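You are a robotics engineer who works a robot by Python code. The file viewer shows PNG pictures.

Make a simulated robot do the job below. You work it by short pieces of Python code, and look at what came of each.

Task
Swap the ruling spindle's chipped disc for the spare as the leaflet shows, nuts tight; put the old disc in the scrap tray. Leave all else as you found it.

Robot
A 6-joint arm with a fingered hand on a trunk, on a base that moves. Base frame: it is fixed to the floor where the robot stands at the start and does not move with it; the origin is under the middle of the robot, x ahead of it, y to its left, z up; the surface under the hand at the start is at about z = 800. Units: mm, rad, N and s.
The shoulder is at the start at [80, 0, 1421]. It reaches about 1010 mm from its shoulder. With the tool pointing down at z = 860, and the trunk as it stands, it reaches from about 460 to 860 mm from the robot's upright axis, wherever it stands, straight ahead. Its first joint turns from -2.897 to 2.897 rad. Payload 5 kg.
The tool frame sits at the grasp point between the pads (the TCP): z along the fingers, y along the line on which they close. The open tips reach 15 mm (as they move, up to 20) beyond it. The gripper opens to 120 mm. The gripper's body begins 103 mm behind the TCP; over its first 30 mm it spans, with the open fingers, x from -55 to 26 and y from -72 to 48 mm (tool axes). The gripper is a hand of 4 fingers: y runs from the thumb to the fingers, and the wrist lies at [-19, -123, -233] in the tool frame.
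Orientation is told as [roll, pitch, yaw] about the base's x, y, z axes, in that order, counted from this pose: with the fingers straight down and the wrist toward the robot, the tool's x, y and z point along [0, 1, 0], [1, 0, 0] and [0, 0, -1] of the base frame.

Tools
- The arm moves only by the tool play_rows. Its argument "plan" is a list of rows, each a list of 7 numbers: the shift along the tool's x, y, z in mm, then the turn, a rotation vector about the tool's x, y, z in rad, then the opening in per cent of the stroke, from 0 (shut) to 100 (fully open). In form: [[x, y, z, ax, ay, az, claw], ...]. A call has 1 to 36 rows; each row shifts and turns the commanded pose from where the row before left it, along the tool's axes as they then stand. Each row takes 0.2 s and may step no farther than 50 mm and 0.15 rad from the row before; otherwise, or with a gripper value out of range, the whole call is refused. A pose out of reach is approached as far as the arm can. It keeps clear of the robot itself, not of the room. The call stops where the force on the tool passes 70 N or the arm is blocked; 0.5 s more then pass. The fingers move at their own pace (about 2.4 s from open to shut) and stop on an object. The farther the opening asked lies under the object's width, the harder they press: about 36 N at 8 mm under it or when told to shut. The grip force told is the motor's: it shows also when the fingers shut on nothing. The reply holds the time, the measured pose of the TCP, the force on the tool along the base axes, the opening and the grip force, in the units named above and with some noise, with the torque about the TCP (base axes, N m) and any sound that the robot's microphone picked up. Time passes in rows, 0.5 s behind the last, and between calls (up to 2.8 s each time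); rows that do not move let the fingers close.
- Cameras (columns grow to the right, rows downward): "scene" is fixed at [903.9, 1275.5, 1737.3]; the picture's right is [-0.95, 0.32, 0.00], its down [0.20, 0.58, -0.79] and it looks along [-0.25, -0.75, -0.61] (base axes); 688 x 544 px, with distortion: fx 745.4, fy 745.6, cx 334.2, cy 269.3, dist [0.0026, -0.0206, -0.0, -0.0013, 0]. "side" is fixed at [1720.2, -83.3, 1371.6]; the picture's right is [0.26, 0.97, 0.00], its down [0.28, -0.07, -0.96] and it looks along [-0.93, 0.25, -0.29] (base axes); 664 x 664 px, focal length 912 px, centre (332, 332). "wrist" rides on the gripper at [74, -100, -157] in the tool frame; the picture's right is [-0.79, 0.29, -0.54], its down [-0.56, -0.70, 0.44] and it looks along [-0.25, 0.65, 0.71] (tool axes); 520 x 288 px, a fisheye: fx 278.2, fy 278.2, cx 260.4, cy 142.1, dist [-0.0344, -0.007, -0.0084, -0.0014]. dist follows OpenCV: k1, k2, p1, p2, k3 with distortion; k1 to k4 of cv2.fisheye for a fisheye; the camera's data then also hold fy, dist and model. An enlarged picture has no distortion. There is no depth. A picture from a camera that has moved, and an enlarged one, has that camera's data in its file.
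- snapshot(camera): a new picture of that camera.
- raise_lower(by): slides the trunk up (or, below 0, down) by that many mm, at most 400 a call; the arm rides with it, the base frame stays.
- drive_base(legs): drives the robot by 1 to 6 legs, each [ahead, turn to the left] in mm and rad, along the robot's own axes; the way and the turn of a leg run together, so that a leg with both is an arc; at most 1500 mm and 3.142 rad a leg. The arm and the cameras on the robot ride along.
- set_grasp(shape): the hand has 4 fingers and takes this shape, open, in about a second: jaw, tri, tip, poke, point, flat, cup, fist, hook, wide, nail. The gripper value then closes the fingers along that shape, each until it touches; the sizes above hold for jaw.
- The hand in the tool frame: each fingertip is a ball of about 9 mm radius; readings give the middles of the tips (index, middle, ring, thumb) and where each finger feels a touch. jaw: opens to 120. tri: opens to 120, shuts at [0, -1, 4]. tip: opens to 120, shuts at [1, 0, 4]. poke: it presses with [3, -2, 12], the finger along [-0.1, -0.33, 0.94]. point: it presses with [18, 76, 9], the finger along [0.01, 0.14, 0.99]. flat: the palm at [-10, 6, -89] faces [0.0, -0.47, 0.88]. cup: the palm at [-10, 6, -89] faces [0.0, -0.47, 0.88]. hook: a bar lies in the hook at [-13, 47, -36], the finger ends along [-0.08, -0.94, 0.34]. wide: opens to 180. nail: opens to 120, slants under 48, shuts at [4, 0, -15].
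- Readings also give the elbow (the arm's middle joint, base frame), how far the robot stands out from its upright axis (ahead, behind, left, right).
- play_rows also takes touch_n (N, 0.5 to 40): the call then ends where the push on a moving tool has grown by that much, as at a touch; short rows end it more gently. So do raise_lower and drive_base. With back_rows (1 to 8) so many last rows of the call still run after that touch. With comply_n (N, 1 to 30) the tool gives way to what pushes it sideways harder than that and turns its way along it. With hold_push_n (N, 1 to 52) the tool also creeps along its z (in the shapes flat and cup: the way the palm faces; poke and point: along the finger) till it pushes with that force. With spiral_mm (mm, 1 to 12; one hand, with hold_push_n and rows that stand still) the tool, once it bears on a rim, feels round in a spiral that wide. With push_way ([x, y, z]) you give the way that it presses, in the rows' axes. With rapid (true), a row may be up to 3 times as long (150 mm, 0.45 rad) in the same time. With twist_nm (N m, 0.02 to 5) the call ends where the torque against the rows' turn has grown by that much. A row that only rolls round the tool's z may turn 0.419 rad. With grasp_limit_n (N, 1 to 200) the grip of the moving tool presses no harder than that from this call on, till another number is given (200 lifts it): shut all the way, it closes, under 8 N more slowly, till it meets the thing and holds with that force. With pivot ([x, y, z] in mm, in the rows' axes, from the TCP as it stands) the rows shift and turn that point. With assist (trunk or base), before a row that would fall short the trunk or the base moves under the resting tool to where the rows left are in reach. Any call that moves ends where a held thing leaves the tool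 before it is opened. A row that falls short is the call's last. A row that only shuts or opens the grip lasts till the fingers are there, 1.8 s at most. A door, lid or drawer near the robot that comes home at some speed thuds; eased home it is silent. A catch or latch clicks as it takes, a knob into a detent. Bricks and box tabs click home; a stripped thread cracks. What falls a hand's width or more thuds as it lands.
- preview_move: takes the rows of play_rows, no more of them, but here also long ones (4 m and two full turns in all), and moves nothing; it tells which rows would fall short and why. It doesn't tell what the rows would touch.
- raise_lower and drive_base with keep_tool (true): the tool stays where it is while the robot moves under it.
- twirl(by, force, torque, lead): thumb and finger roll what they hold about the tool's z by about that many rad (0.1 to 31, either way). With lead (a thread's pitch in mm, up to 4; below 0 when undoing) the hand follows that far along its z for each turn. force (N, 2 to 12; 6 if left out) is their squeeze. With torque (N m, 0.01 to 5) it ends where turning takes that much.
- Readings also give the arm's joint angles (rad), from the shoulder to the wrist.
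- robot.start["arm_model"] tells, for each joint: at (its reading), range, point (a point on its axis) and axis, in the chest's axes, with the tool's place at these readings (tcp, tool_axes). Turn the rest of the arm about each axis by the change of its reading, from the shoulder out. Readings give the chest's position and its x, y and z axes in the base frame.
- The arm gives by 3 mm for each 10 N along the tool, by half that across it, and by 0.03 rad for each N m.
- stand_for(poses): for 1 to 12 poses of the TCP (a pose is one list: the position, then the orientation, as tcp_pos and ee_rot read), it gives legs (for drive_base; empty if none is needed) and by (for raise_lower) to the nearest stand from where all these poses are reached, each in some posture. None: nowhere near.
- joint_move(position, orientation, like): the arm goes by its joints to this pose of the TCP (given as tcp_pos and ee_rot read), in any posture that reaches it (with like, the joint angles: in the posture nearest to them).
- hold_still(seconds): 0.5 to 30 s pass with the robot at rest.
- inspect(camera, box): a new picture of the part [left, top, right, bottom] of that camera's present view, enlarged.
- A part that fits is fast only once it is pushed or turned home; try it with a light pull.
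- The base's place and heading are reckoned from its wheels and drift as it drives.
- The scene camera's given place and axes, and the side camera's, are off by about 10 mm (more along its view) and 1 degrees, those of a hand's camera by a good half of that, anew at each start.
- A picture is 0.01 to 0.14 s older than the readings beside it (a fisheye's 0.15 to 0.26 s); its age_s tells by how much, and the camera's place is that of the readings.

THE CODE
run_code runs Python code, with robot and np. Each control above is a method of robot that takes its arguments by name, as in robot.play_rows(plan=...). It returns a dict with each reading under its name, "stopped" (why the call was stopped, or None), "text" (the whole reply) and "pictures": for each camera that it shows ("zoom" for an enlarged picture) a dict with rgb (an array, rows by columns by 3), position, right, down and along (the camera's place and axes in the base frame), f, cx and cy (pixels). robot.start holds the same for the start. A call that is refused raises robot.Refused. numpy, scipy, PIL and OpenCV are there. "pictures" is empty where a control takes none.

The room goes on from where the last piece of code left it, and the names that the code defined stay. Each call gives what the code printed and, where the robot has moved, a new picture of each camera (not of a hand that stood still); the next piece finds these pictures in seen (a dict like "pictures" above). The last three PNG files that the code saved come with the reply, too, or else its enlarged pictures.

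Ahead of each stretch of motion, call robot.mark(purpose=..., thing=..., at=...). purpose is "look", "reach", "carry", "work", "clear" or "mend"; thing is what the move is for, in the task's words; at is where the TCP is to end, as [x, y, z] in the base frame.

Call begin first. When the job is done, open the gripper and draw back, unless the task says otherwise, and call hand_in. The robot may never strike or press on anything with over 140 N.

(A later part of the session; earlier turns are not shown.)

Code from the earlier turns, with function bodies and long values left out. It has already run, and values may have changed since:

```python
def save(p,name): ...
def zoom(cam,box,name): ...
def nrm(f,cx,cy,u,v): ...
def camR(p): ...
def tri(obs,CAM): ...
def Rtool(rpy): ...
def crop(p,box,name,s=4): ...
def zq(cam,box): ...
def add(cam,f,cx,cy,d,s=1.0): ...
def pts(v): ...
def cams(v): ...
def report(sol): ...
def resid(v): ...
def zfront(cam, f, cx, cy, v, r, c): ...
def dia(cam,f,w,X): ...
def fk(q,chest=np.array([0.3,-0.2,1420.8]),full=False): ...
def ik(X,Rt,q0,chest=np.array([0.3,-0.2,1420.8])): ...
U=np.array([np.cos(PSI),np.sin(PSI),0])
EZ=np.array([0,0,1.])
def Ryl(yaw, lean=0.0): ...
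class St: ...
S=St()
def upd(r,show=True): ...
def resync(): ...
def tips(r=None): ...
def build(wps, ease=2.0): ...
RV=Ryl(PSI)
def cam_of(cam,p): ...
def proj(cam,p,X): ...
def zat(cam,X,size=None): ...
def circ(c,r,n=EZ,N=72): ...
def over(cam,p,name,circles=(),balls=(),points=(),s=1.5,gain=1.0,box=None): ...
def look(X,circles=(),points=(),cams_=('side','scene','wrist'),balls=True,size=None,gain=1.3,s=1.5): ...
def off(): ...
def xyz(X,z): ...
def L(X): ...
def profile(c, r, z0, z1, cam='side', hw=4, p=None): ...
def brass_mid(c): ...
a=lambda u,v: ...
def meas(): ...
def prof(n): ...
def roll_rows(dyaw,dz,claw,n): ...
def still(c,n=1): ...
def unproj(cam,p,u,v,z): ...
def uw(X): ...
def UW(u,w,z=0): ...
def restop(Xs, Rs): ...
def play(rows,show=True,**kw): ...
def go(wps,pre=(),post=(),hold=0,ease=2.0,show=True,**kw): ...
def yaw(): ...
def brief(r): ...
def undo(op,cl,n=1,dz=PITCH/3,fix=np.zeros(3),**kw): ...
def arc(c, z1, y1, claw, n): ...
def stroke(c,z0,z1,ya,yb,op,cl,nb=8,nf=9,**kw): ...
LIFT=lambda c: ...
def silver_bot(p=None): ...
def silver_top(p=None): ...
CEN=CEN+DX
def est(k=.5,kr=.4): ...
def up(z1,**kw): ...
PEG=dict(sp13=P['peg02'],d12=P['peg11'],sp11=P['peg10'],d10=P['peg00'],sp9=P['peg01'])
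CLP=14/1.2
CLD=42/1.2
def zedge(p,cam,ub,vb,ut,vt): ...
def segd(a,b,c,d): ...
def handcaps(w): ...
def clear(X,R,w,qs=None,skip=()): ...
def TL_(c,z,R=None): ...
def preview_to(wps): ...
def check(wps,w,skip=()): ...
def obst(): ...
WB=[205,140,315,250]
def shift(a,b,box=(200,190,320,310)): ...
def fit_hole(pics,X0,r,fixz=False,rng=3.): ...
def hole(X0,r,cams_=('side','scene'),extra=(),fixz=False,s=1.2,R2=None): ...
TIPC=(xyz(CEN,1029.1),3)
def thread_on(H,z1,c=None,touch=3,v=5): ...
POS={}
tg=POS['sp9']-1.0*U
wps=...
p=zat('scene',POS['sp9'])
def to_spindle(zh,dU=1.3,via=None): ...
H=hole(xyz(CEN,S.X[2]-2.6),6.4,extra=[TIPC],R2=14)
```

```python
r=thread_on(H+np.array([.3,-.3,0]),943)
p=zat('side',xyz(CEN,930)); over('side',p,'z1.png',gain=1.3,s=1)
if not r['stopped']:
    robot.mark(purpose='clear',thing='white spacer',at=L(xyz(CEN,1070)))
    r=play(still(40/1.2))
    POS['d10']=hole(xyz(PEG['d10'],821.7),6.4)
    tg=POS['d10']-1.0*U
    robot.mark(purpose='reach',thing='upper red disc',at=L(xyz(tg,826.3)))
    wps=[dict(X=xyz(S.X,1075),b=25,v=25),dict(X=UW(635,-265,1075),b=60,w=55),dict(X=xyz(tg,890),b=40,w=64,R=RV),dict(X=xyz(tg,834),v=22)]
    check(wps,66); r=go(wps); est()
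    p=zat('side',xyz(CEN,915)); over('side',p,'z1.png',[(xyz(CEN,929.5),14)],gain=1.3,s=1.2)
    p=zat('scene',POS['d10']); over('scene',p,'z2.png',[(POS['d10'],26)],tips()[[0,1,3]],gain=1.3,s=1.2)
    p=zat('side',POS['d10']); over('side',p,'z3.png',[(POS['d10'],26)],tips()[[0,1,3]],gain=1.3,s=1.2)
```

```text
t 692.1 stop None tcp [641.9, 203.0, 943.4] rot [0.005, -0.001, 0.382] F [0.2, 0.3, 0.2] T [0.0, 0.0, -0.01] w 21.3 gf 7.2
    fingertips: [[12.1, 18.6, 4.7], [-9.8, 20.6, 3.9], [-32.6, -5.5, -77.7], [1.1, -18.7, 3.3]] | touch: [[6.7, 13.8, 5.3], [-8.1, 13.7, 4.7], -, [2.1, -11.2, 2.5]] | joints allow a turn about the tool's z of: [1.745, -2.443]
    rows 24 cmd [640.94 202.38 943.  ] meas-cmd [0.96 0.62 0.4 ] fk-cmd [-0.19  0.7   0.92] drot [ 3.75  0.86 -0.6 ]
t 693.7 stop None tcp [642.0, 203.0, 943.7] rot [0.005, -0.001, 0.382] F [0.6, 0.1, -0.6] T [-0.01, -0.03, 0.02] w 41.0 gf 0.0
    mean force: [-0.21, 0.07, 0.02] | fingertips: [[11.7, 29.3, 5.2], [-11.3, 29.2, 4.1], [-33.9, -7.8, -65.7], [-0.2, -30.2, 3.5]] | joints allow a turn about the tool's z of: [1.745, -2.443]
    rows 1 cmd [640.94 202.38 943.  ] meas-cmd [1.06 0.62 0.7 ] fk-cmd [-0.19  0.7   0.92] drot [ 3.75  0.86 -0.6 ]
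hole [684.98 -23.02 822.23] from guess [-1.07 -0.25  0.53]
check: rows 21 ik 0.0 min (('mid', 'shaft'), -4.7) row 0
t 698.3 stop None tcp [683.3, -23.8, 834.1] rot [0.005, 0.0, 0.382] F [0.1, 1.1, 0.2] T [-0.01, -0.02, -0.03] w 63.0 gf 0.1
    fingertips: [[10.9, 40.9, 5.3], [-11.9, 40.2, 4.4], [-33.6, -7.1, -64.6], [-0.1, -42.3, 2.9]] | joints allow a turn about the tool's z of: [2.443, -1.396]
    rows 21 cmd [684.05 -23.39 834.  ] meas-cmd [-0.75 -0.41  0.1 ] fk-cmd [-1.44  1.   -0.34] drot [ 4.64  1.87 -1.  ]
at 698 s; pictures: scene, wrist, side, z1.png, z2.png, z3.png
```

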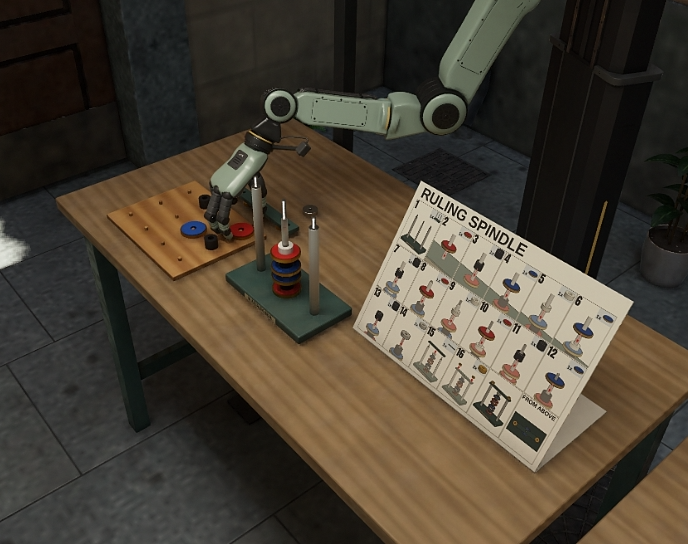

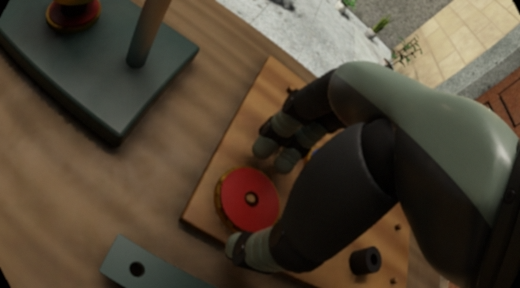

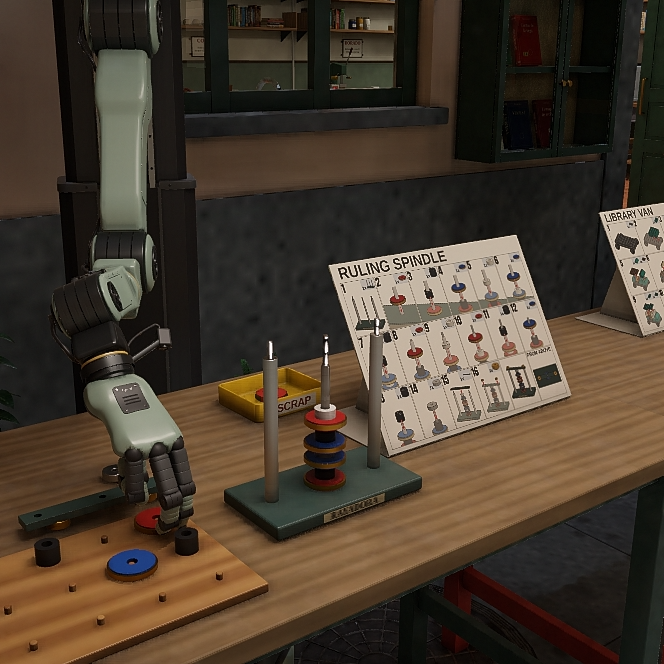

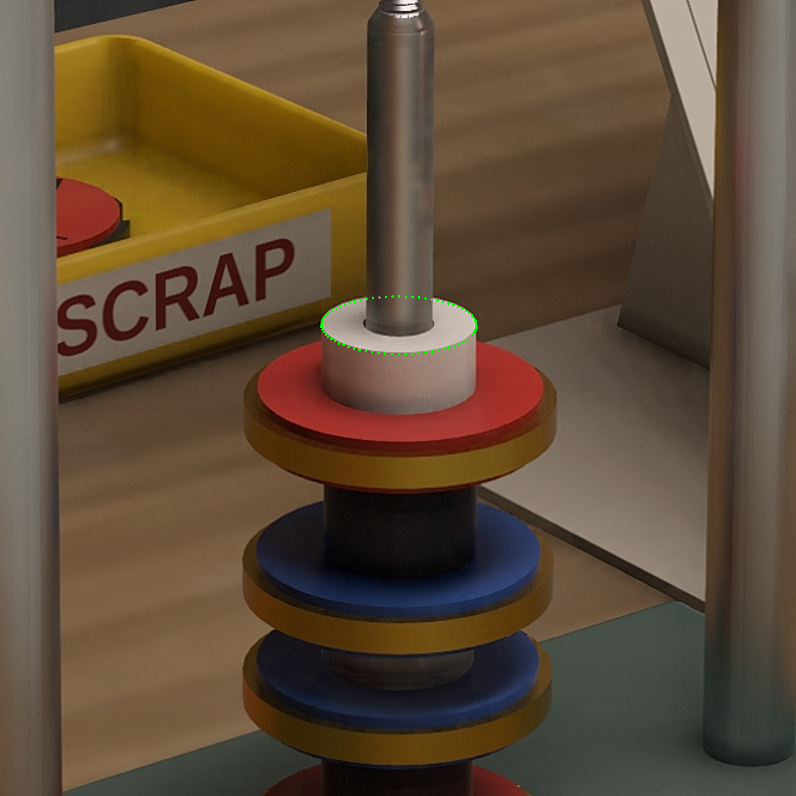

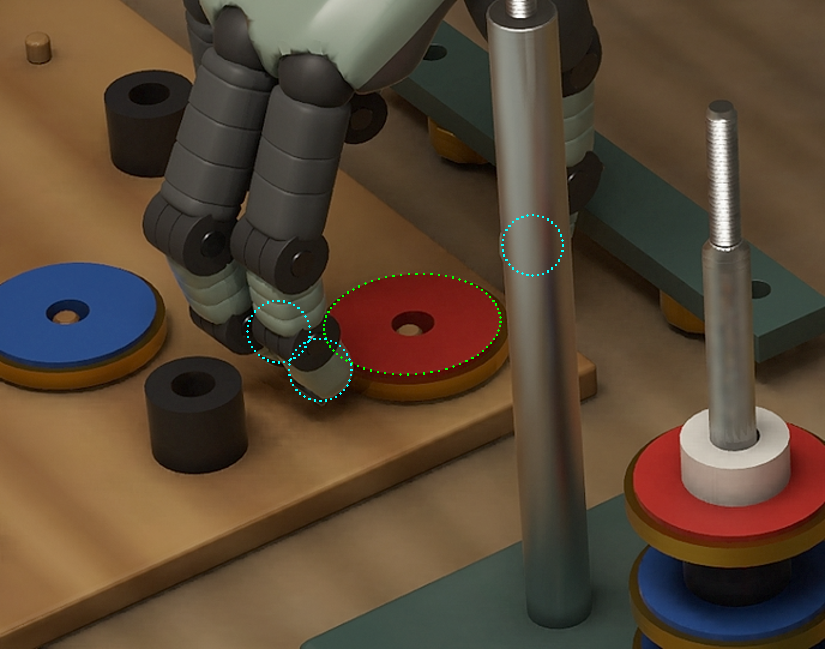

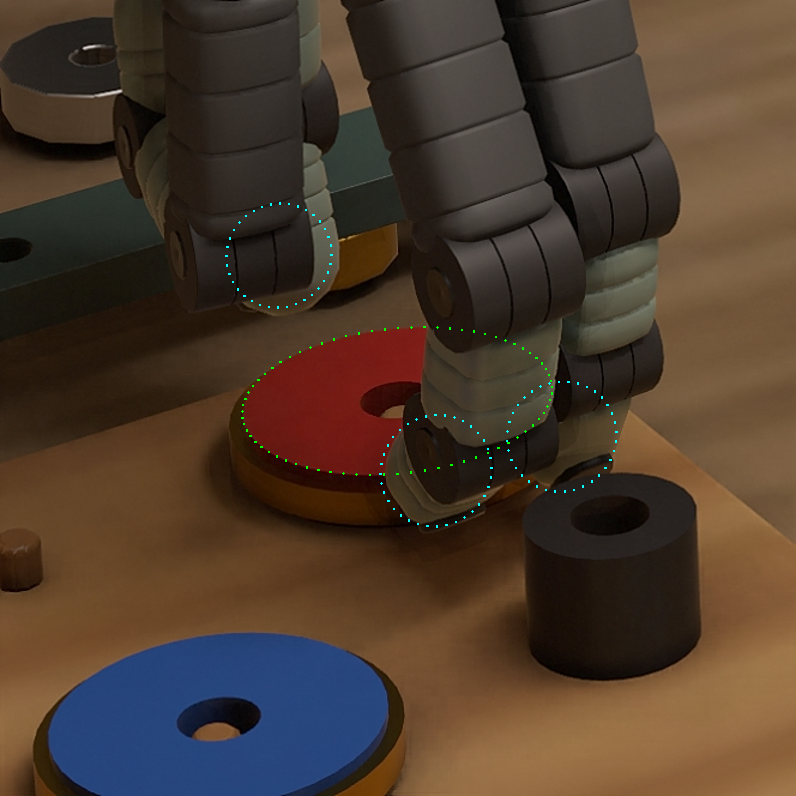

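```python
r=go([dict(X=xyz(tg,826.4),w=56,v=3)],ease=1); est(.3)
r=play(still(CLD,2),grasp_limit_n=6)
p=zat('side',POS['d10']); over('side',p,'z1.png',[(POS['d10'],26)],tips()[[0,1,3]],gain=1.3,s=1.2)
p=zq('wrist',WB); save(p,'z2.png')
```

```text
t 699.4 stop None tcp [684.9, -24.5, 827.5] rot [0.005, -0.001, 0.382] F [0.3, 0.1, 0.1] T [0.01, 0.01, 0.02] w 56.1 gf 0.1
    fingertips: [[11.9, 36.9, 4.6], [-11.4, 37.0, 4.2], [-33.6, -7.1, -64.6], [-0.3, -36.7, 3.0]] | joints allow a turn about the tool's z of: [2.443, -1.222]
    rows 4 cmd [684.05 -23.39 826.4 ] meas-cmd [ 0.85 -1.11  1.1 ] fk-cmd [0.7  0.77 1.23] drot [ 3.16  0.19 -0.6 ]
t 700.7 stop None tcp [684.8, -24.5, 827.4] rot [0.003, -0.001, 0.382] F [-0.4, 0.4, 0.1] T [0.03, 0.01, 0.02] w 50.5 gf 6.7
    mean force: [0.01, 0.07, 0.72] | fingertips: [[11.0, 34.8, 4.6], [-10.9, 33.7, 4.8], [-32.9, -8.3, -71.9], [0.5, -34.7, 3.8]] | touch: [[9.2, 27.5, 4.5], [-9.5, 26.6, 5.7], -, [-1.1, -27.0, 5.5]] | joints allow a turn about the tool's z of: [2.443, -1.222]
    rows 2 cmd [684.29 -23.44 826.75] meas-cmd [ 0.51 -1.06  0.65] fk-cmd [-0.17  0.46  0.53] drot [ 0.04 -0.63 -0.36]
at 701 s; pictures: scene, wrist, side, z1.png, z2.png
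```

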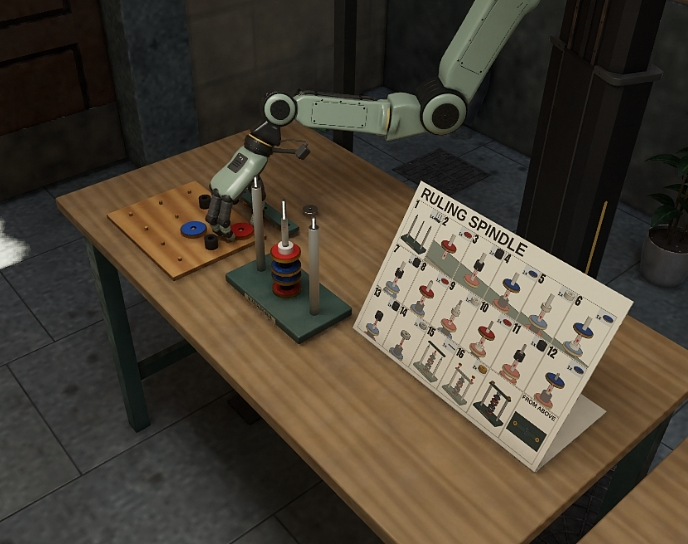

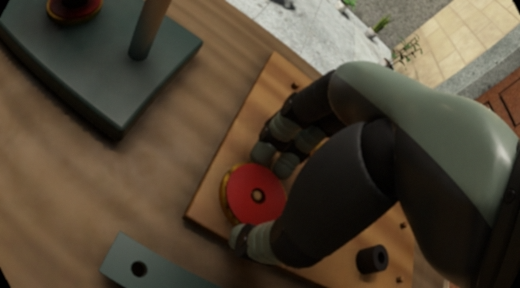

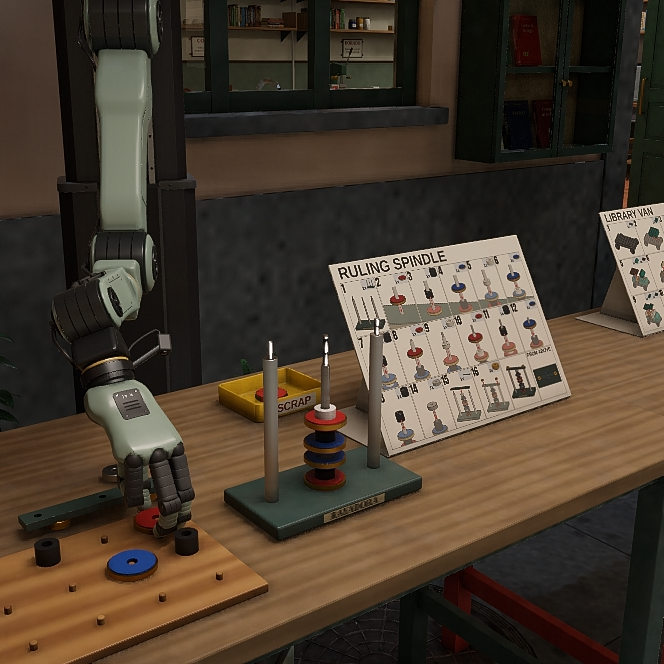

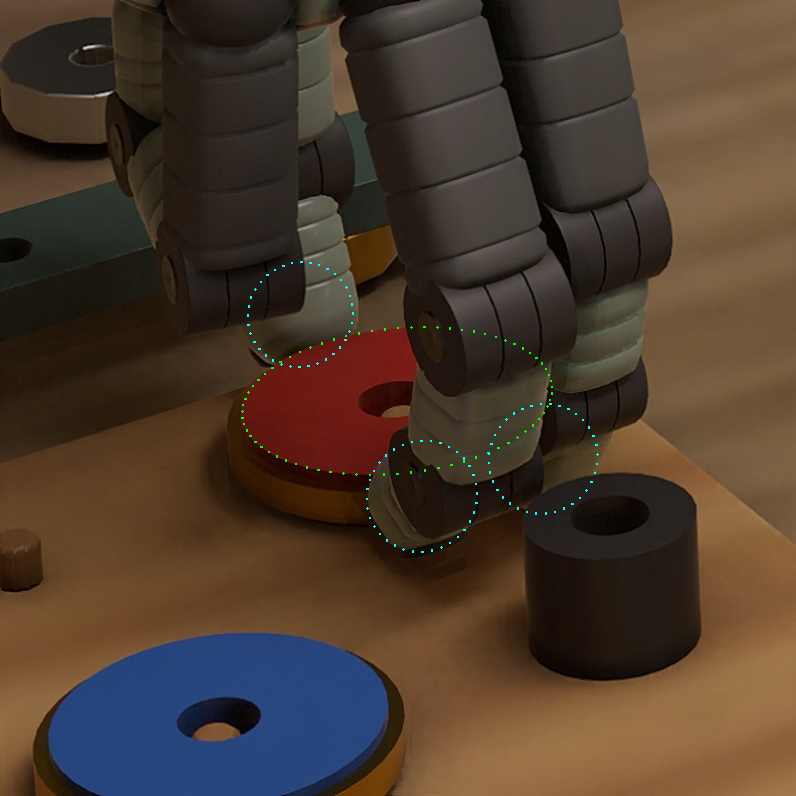

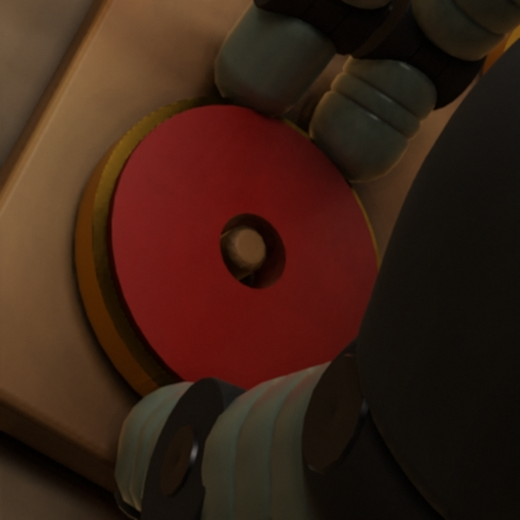

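```python
def to_spindle(zh,dU=1.8,via=None,**kw):
    tg=CEN-dU*U
    wps=[dict(X=xyz(S.X,S.X[2]+14),b=0,v=8),dict(X=xyz(S.X,920),b=50),dict(X=via if via is not None else UW(uw(S.X)[0]*.7+675*.3,-265,1080),b=70),dict(X=xyz(tg,1074),b=20),dict(X=xyz(tg,zh),v=12,R=RV)]
    r=go(wps,**kw); est(); return r
robot.mark(purpose='carry',thing='upper red disc',at=L(xyz(CEN,944)))
r=to_spindle(1049,grasp_limit_n=5)
if not r['stopped']:
    H=hole(xyz(CEN,S.X[2]-5.5),6.4,extra=[TIPC],R2=26); o=H-xyz(CEN,H[2]); print('off',o)
```

```text
t 705.1 stop None tcp [642.7, 201.6, 1048.1] rot [0.003, -0.001, 0.382] F [0.1, 0.2, -0.1] T [0.02, 0.0, 0.01] w 49.7 gf 4.9
    fingertips: [[11.0, 34.8, 4.6], [-10.6, 34.5, 5.3], [-32.3, -5.0, -77.0], [0.6, -35.1, 3.5]] | touch: [[8.6, 26.3, 5.3], [-9.8, 26.6, 5.9], -, [-1.2, -28.0, 4.8]] | joints allow a turn about the tool's z of: [1.222, -1.222]
    rows 20 cmd [ 642.54  201.8  1049.  ] meas-cmd [ 0.16 -0.2  -0.9 ] fk-cmd [-0.55  0.39 -1.12] drot [ 3.16  0.19 -1.  ]
hole [ 643.59  202.54 1043.08] from guess [-0.61  0.07  0.08]
off [-0.61  0.07  0.  ]
at 705 s; pictures: scene, wrist, side, z1.png, z2.png
```

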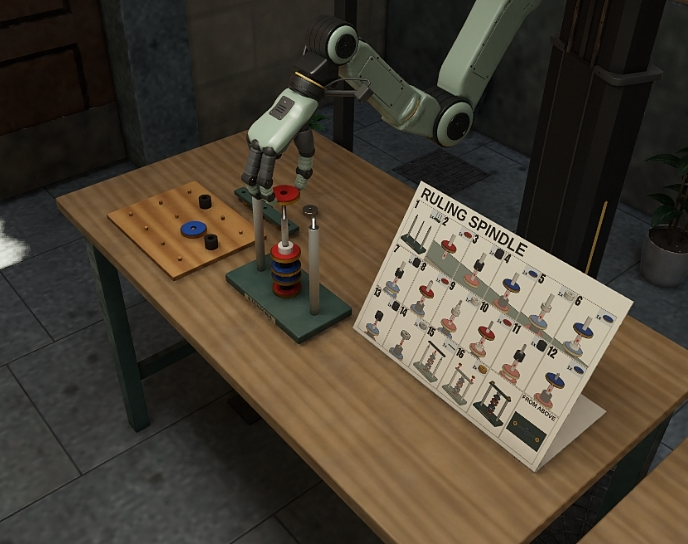

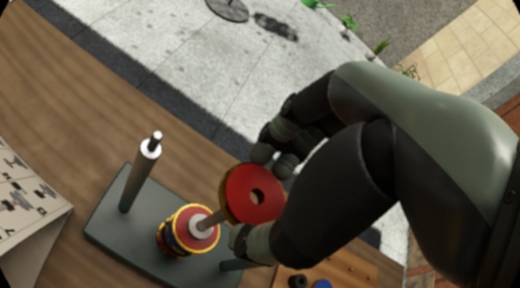

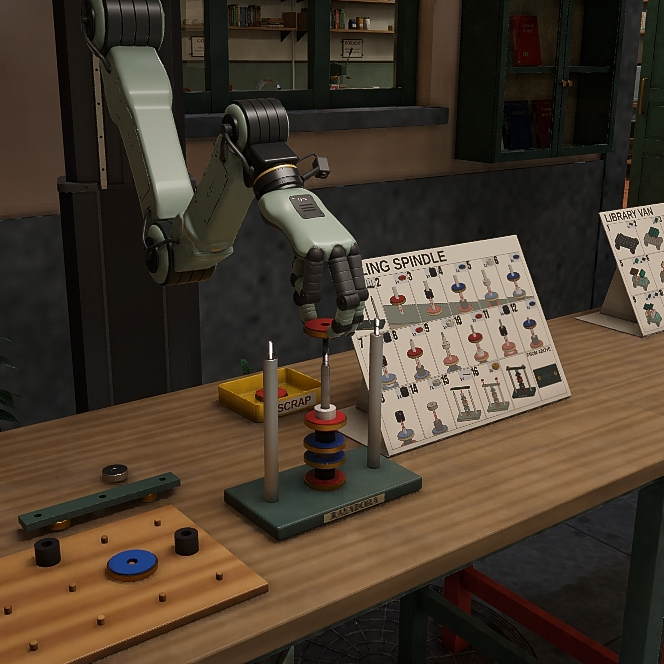

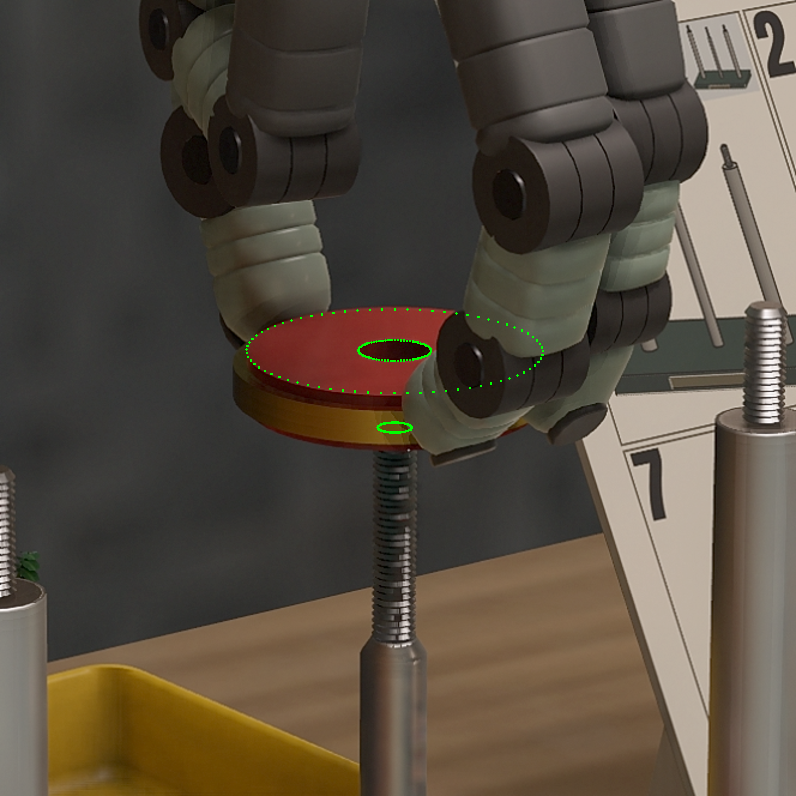

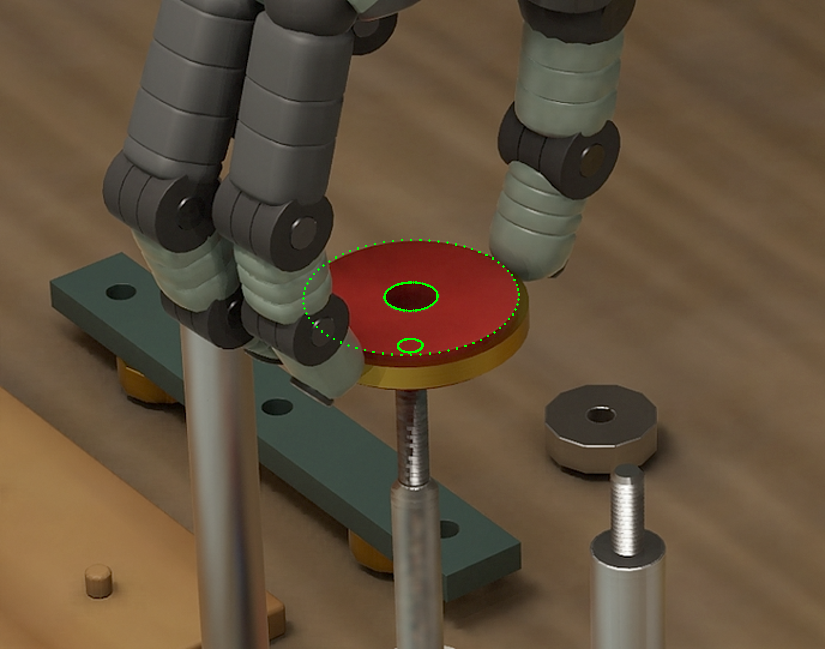

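```python
r=thread_on(H,944.6)
if S.X[2]<947:
    robot.mark(purpose='clear',thing='upper red disc',at=L(xyz(CEN,1070)))
    r=play(still(66/1.2),show=False)
    tg=POS['sp11']-1.0*U
    robot.mark(purpose='reach',thing='second black spacer',at=L(xyz(tg,831)))
    wps=[dict(X=xyz(S.X,1075),b=25,v=25),dict(X=UW(700,-265,1075),b=60,w=48),dict(X=xyz(tg,890),b=40,w=39,R=RV),dict(X=xyz(tg,831),v=18)]
    r=go(wps); est()
    p=zat('side',xyz(CEN,925)); over('side',p,'z3.png',[(xyz(CEN,939.4),26)],gain=1.3,s=1)
    r=go([dict(X=xyz(tg,831))],ease=0,post=still(CLP,2),grasp_limit_n=8)
    robot.mark(purpose='carry',thing='second black spacer',at=L(xyz(CEN,958.5)))
    r=to_spindle(1053,dU=1.5)
    if not r['stopped']:
        H=hole(xyz(CEN,S.X[2]+3),6.4,extra=[TIPC],R2=14); o=H-xyz(CEN,H[2]); print('off',o)
```

```text
t 710.0 stop None tcp [643.3, 200.7, 945.9] rot [-0.001, 0.006, 0.383] F [-0.5, 0.8, 1.1] T [0.02, 0.02, 0.0] w 48.8 gf 5.0
    fingertips: [[12.9, 33.8, 4.7], [-10.6, 34.5, 5.3], [-32.3, -5.0, -77.0], [0.8, -35.1, 4.1]] | touch: [[9.2, 26.4, 5.2], [-9.6, 27.4, 5.9], -, [-1.1, -29.1, 5.4]] | joints allow a turn about the tool's z of: [1.745, -2.443]
    rows 23 cmd [643.05 201.77 944.6 ] meas-cmd [ 0.25 -1.07  1.3 ] fk-cmd [-0.84  0.01 -0.52] drot [-4.43  5.12  0.41]
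t 716.2 stop None tcp [754.0, 3.7, 829.9] rot [-0.001, 0.006, 0.383] F [-0.2, 0.2, 0.6] T [-0.02, 0.0, 0.04] w 40.4 gf 0.1
    fingertips: [[10.9, 28.0, 5.0], [-12.1, 29.2, 4.0], [-33.4, -8.0, -64.9], [-0.1, -29.9, 3.3]] | joints allow a turn about the tool's z of: [1.745, -0.698]
    rows 22 cmd [753.86   4.98 831.  ] meas-cmd [ 0.14 -1.28 -1.1 ] fk-cmd [-0.62  0.35 -1.01] drot [-3.17  5.19  0.  ]
t 718.1 stop None tcp [754.1, 3.5, 830.6] rot [-0.001, 0.004, 0.383] F [-0.4, -0.3, 0.5] T [0.03, -0.03, -0.01] w 22.7 gf 5.4
    mean force: [0.02, -0.24, 0.22] | fingertips: [[10.9, 18.1, 5.0], [-10.7, 18.7, 3.9], [-33.6, -7.5, -74.1], [0.1, -20.9, 3.5]] | touch: [[6.5, 12.9, 4.1], [-7.2, 12.4, 3.6], -, [0.9, -13.3, 2.8]] | joints allow a turn about the tool's z of: [1.745, -0.698]
    rows 3 cmd [753.86   4.98 831.  ] meas-cmd [ 0.24 -1.48 -0.4 ] fk-cmd [ 0.   -0.11  0.86] drot [-1.15  1.26  0.  ]
t 722.2 stop None tcp [643.1, 201.4, 1052.6] rot [-0.001, 0.006, 0.383] F [0.0, 0.0, 0.6] T [-0.02, -0.02, -0.02] w 19.1 gf 5.3
    fingertips: [[12.7, 18.3, 4.8], [-12.9, 17.1, 4.2], [-32.5, -5.7, -76.9], [0.1, -21.5, 3.6]] | touch: [[6.5, 11.7, 5.3], [-7.5, 10.3, 4.2], -, [0.5, -13.0, 3.9]] | joints allow a turn about the tool's z of: [1.222, -1.222]
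    rows 19 cmd [ 642.81  201.91 1053.  ] meas-cmd [ 0.29 -0.51 -0.4 ] fk-cmd [ 0.04  0.99 -0.22] drot [-3.17  5.19  0.  ]
hole [ 643.93  202.39 1055.16] from guess [-0.28 -0.08 -0.69]
off [-0.28 -0.08  0.  ]
at 722 s; pictures: scene, wrist, side, z3.png, z1.png, z2.png
```

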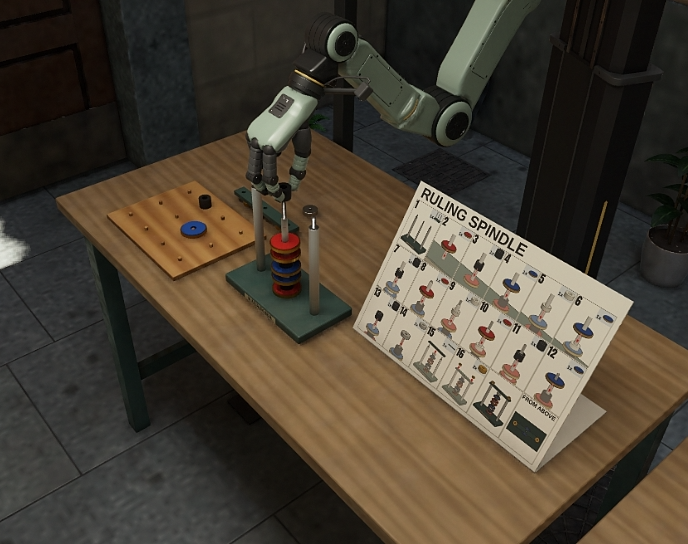

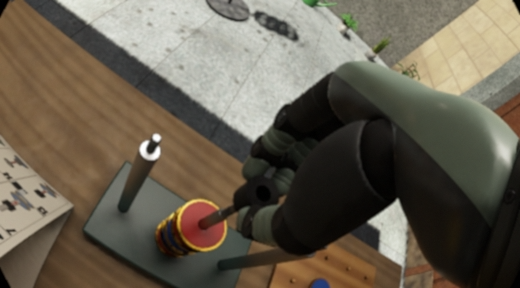

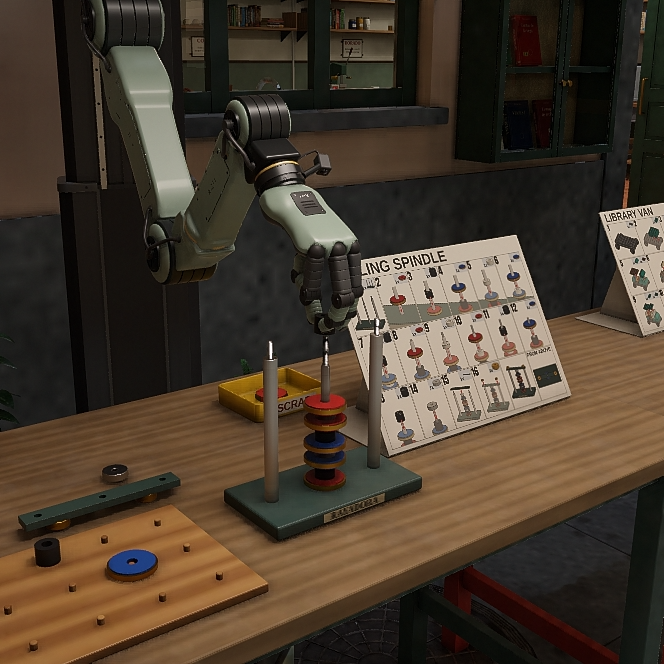

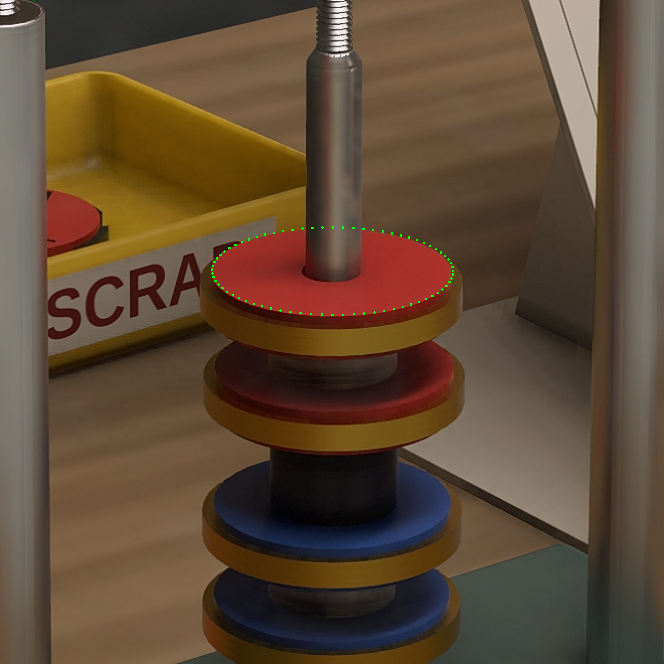

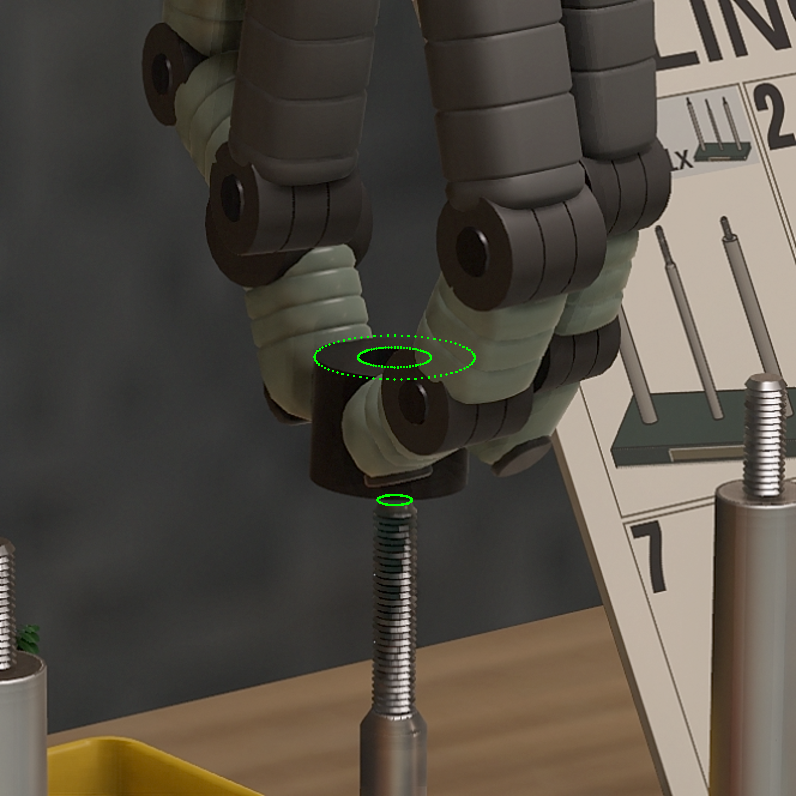

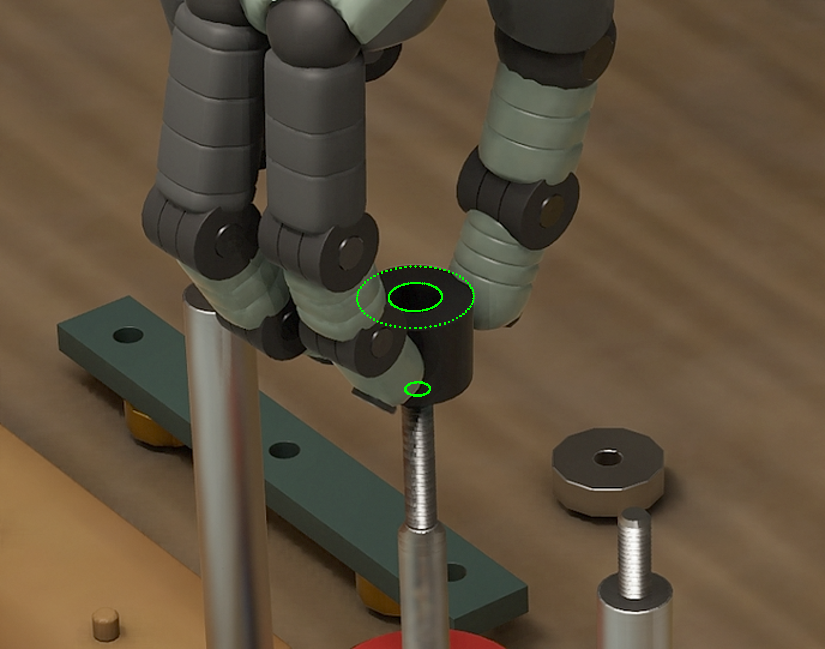

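```python
r=thread_on(H+np.array([.6,-.7,0]),958.6,touch=4)
if S.X[2]<962:
    robot.mark(purpose='clear',thing='second black spacer',at=L(xyz(CEN,1070)))
    r=play(still(40/1.2),show=False)
    tg=POS['d12']-1.0*U
    robot.mark(purpose='reach',thing='top blue disc',at=L(xyz(tg,826.3)))
    wps=[dict(X=xyz(S.X,1075),b=25,v=25),dict(X=UW(700,-290,1075),b=70,w=55),dict(X=xyz(tg,890),b=40,w=63,R=RV),dict(X=xyz(tg,833),v=22)]
    r=go(wps); est()
    r=go([dict(X=xyz(tg,823),v=2.5)],ease=0,touch_n=2)
    r=play(still(CLD,2),grasp_limit_n=5.5)
    p=zat('side',xyz(CEN,945)); over('side',p,'z1.png',[(xyz(CEN,961.3),14)],gain=1.3,s=1)
    p=zq('wrist',WB); save(p,'z2.png')
else:
    L1=look(S.X,cams_=('side','scene'))
```

```text
t 726.8 stop None tcp [642.8, 202.4, 958.2] rot [-0.001, 0.004, 0.383] F [1.0, -0.6, -0.2] T [0.02, -0.03, 0.0] w 19.9 gf 5.2
    fingertips: [[11.8, 16.7, 4.8], [-10.3, 17.4, 3.6], [-32.5, -5.7, -76.9], [0.3, -21.1, 2.8]] | touch: [[7.1, 11.3, 5.2], [-7.4, 11.3, 4.7], -, [1.0, -12.7, 3.0]] | joints allow a turn about the tool's z of: [1.571, -1.92]
    rows 21 cmd [642.57 202.81 958.6 ] meas-cmd [ 0.23 -0.41 -0.4 ] fk-cmd [-0.04  0.07 -0.4 ] drot [-1.15  1.26  0.  ]
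t 733.2 stop None tcp [780.3, -60.2, 832.9] rot [-0.002, 0.001, 0.381] F [0.3, -0.4, -0.2] T [0.0, 0.02, -0.02] w 62.1 gf 0.0
    fingertips: [[11.6, 40.7, 4.7], [-11.8, 40.7, 3.9], [-32.8, -7.2, -66.5], [0.4, -41.8, 3.5]] | joints allow a turn about the tool's z of: [1.745, -0.524]
    rows 21 cmd [780.48 -59.28 833.  ] meas-cmd [-0.18 -0.92 -0.1 ] fk-cmd [0.14 0.07 0.14] drot [-2.23  0.18 -2.  ]
t 734.7 stop stopped in row 5: the force on the tool changed by as much as was asked; the commanded pose now lies on the row's line, as far along as the tool got tcp [781.2, -60.0, 826.6] rot [-0.002, 0.001, 0.381] F [0.8, -0.2, -0.4] T [-0.02, 0.0, -0.01] w 62.8 gf 0.1
    fingertips: [[11.6, 40.7, 4.7], [-11.8, 40.7, 3.9], [-32.8, -7.2, -66.5], [0.4, -41.8, 3.5]] | joints allow a turn about the tool's z of: [1.745, -0.349] | stopped in row 5: the force on the tool changed by as much as was asked; the commanded pose now lies on the row's line, as far along as the tool got
    rows 5 cmd [780.47 -59.35 826.4 ] meas-cmd [ 0.73 -0.65  0.2 ] fk-cmd [-0.98  0.48 -0.18] drot [-1.34  0.11 -1.2 ]
t 735.6 stop None tcp [781.3, -60.0, 827.0] rot [-0.002, 0.001, 0.38] F [-0.3, -0.1, 0.9] T [0.01, 0.0, -0.03] w 50.3 gf 5.7
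    mean force: [-0.07, -0.21, 1.1] | fingertips: [[12.0, 33.9, 4.6], [-10.7, 33.7, 5.6], [-32.3, -8.6, -67.2], [0.4, -36.4, 4.2]] | touch: [[9.6, 27.2, 6.0], [-9.2, 25.7, 4.4], -, [2.1, -31.7, 7.8]] | joints allow a turn about the tool's z of: [1.745, -0.349]
    rows 2 cmd [780.47 -59.35 826.4 ] meas-cmd [ 0.83 -0.65  0.6 ] fk-cmd [-1.5   0.44 -0.43] drot [-1.34  0.11 -2.2 ]
at 736 s; pictures: scene, wrist, side, z1.png, z2.png
```

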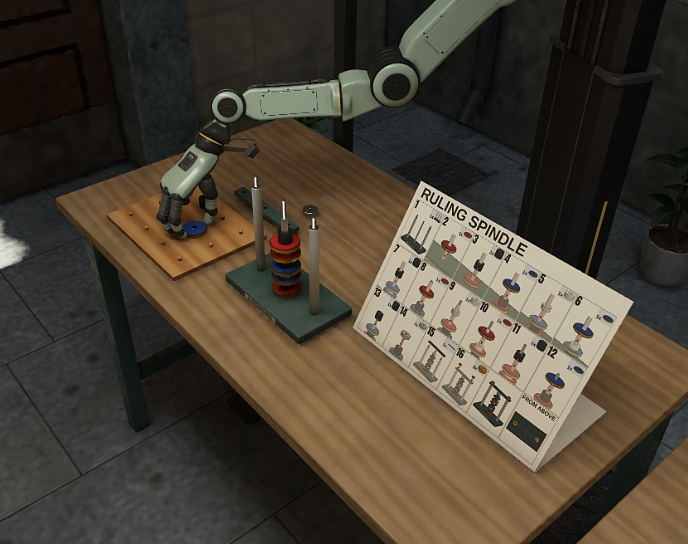

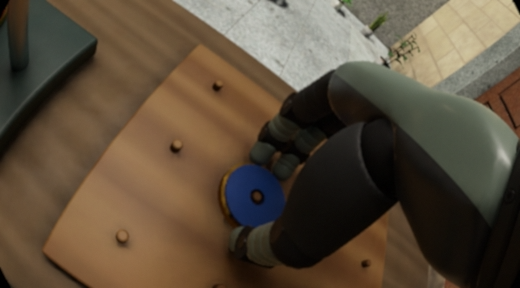

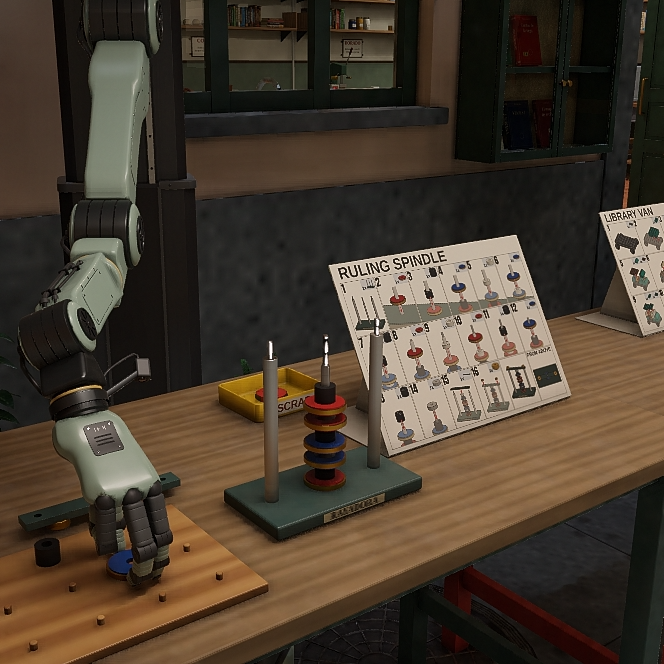

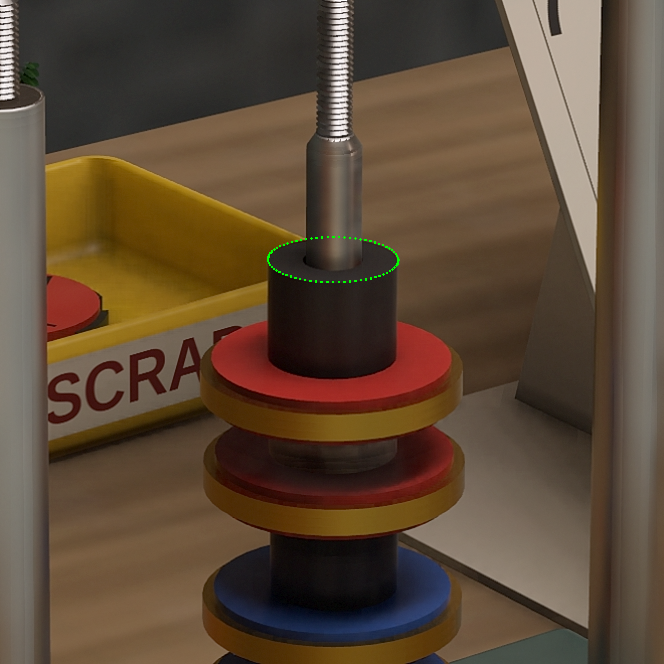

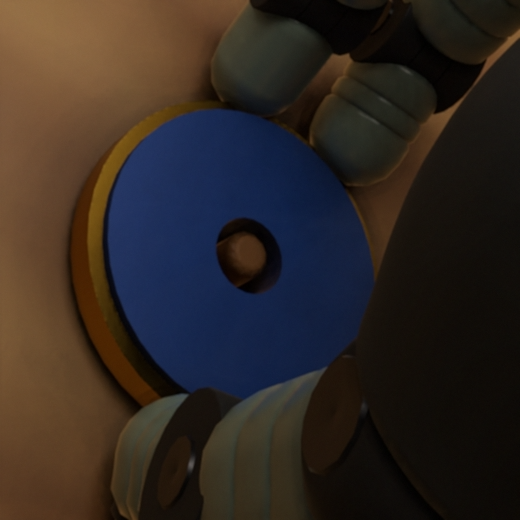

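```python
print(S.r['text'])
o=look(np.array([781,-59,822.]),circles=[(np.array([781.4,-58.9,822.0]),26)],size=None)
```

```text
t: 735.6
tcp_pos: [781.3, -60.0, 827.0]
ee_rot: [-0.002, 0.001, 0.38]
contact_force: [-0.3, -0.1, 0.9]
mean force: [-0.07, -0.21, 1.1]
torque: [0.01, 0.0, -0.03]
gripper_width: 50.3
gripper_force: 5.7
shape: tri
fingertips: [[12.0, 33.9, 4.6], [-10.7, 33.7, 5.6], [-32.3, -8.6, -67.2], [0.4, -36.4, 4.2]]
touch: [[9.6, 27.2, 6.0], [-9.2, 25.7, 4.4], -, [2.1, -31.7, 7.8]]
joint angles: [0.204, 0.621, 0.0, 0.909, 0.4, -1.011, -0.71]
elbow: [343.9, -56.1, 1113.8]
joints allow a turn about the tool's z of: [1.745, -0.349]
trunk travel left (down, up): [-700.0, 140.0]
robot x, y, heading: [-1.2, -1.6, 0.001]
stands out: [861.0, 296.0, 338.0, 338.0]
chest position: [-0.7, 0.7, 1420.5]
chest axes: [[1.0, 0.0, 0.0001], [0.0, 1.0, 0.0], [-0.0001, 0.0, 1.0]]
side f,cx,cy 5506.1 1539.3 -1050.3
scene f,cx,cy 4504.2 1190.4 522.9
wrist f,cx,cy 1008.8 274.2 30.6
at 736 s; pictures: z1.png, z2.png, z3.png
```

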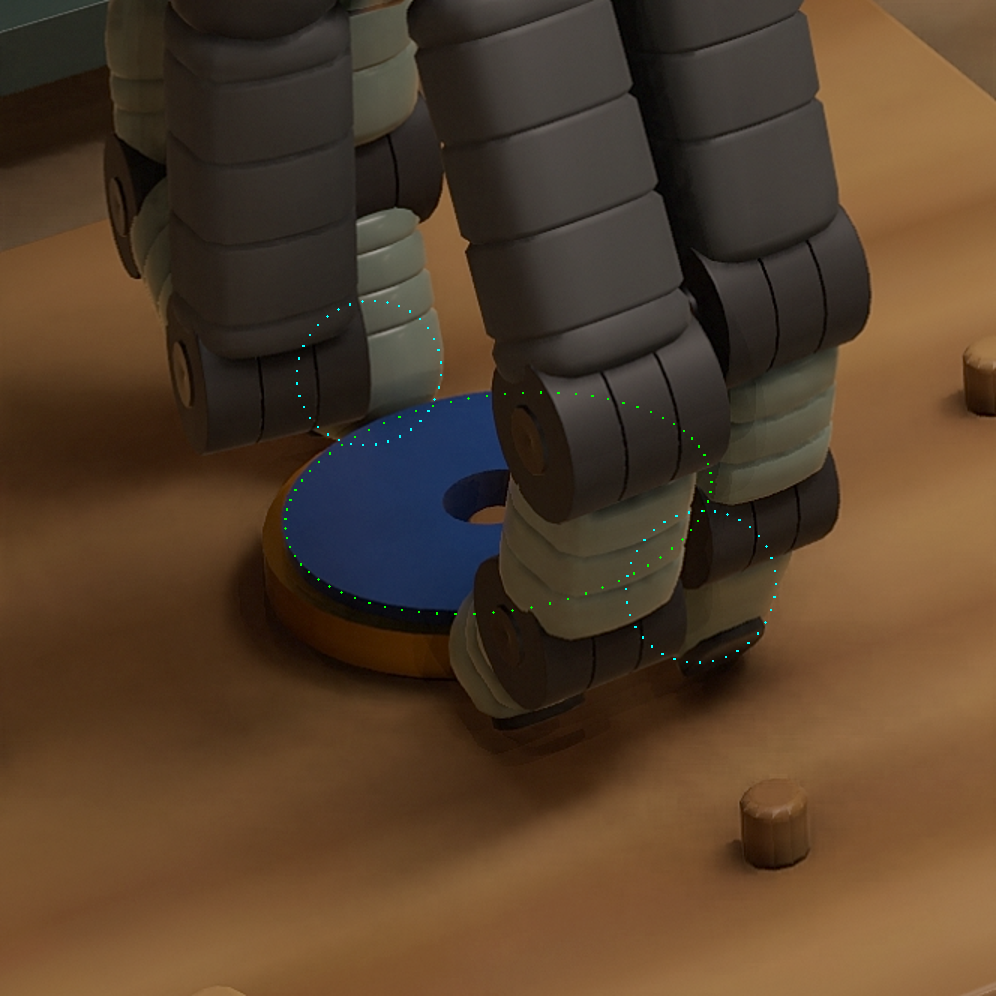

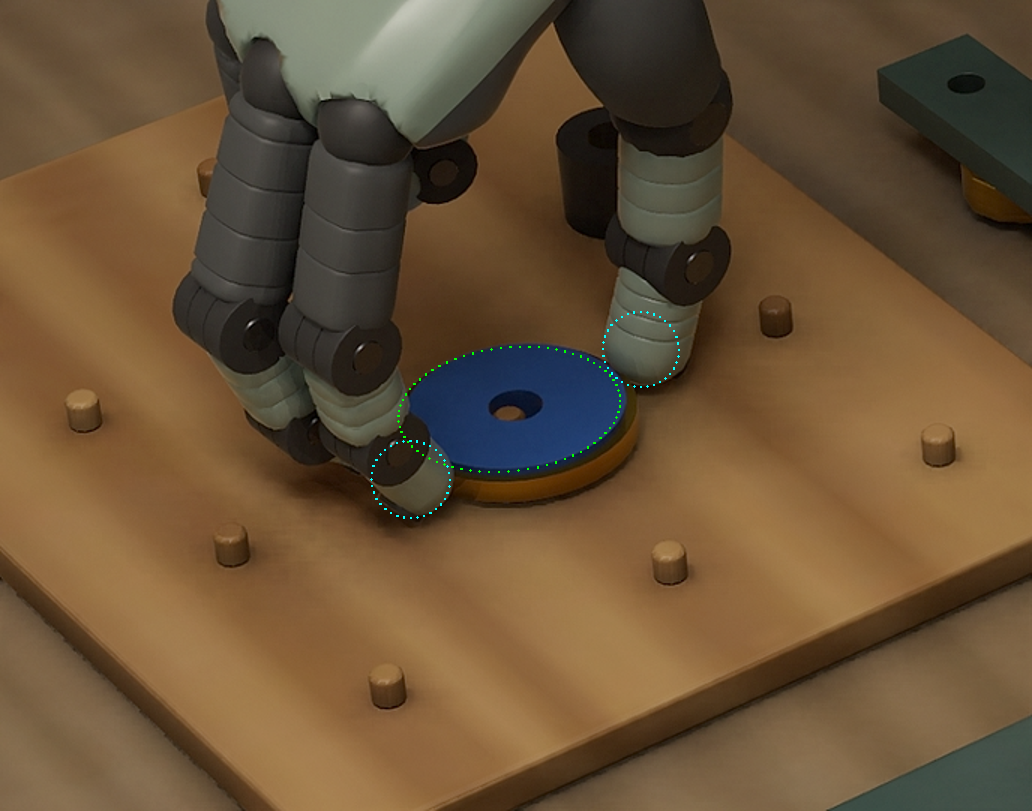

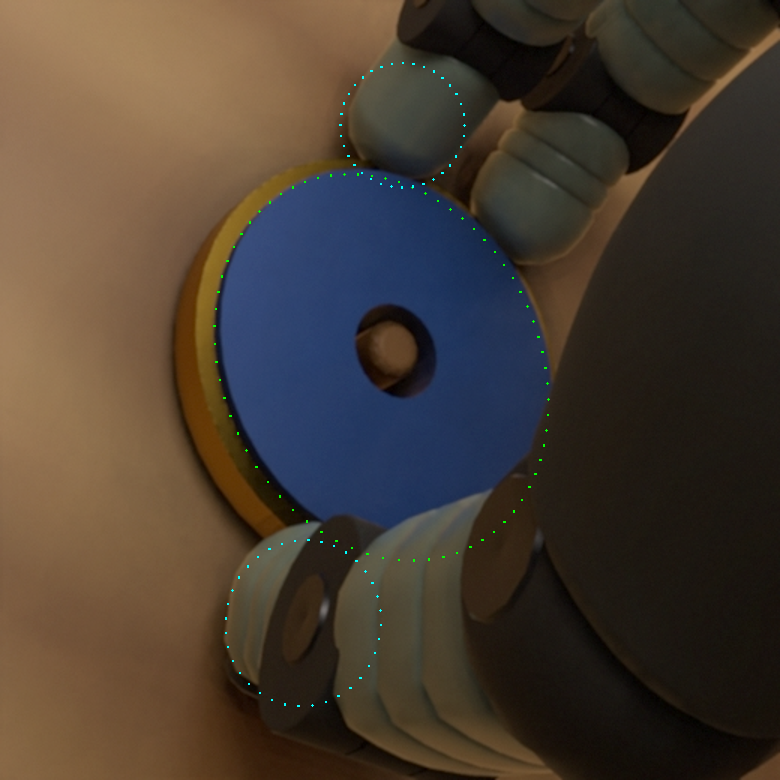

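```python
robot.mark(purpose='carry',thing='blue disc',at=[*CEN[:2],976.3])
r=go([dict(X=xyz(S.X,S.X[2]+8),v=5)],ease=1.5,grasp_limit_n=5)
print([l for l in r['text'].split('\n') if l.startswith(('touch','finger','gripper'))])
o=look(np.array([781,-59,830.]),circles=[(np.array([781.4,-58.9,830.0]),26)],cams_=('side','scene'))
```

```text
t 736.8 stop None tcp [780.6, -60.9, 833.9] rot [-0.002, 0.001, 0.381] F [0.0, 0.1, -0.8] T [0.0, 0.01, 0.03] w 49.6 gf 4.9
    fingertips: [[11.4, 34.1, 5.5], [-11.1, 33.1, 3.9], [-33.4, -6.1, -75.6], [0.4, -36.4, 4.2]] | touch: [[8.1, 26.6, 5.1], [-8.7, 26.3, 5.4], -, [0.9, -27.4, 4.5]] | joints allow a turn about the tool's z of: [1.745, -0.524]
    rows 4 cmd [780.47 -59.35 834.4 ] meas-cmd [ 0.13 -1.55 -0.5 ] fk-cmd [0.5  0.34 1.19] drot [-1.34  0.11 -1.2 ]
['gripper_width: 49.6', 'gripper_force: 4.9', 'fingertips: [[11.4, 34.1, 5.5], [-11.1, 33.1, 3.9], [-33.4, -6.1, -75.6], [0.4, -36.4, 4.2]]', 'touch: [[8.1, 26.6, 5.1], [-8.7, 26.3, 5.4], -, [0.9, -27.4, 4.5]]']
side f,cx,cy 5506.1 1539.3 -1014.1
scene f,cx,cy 4504.2 1196.4 541.1
at 737 s; pictures: scene, wrist, side, z1.png, z2.png
```

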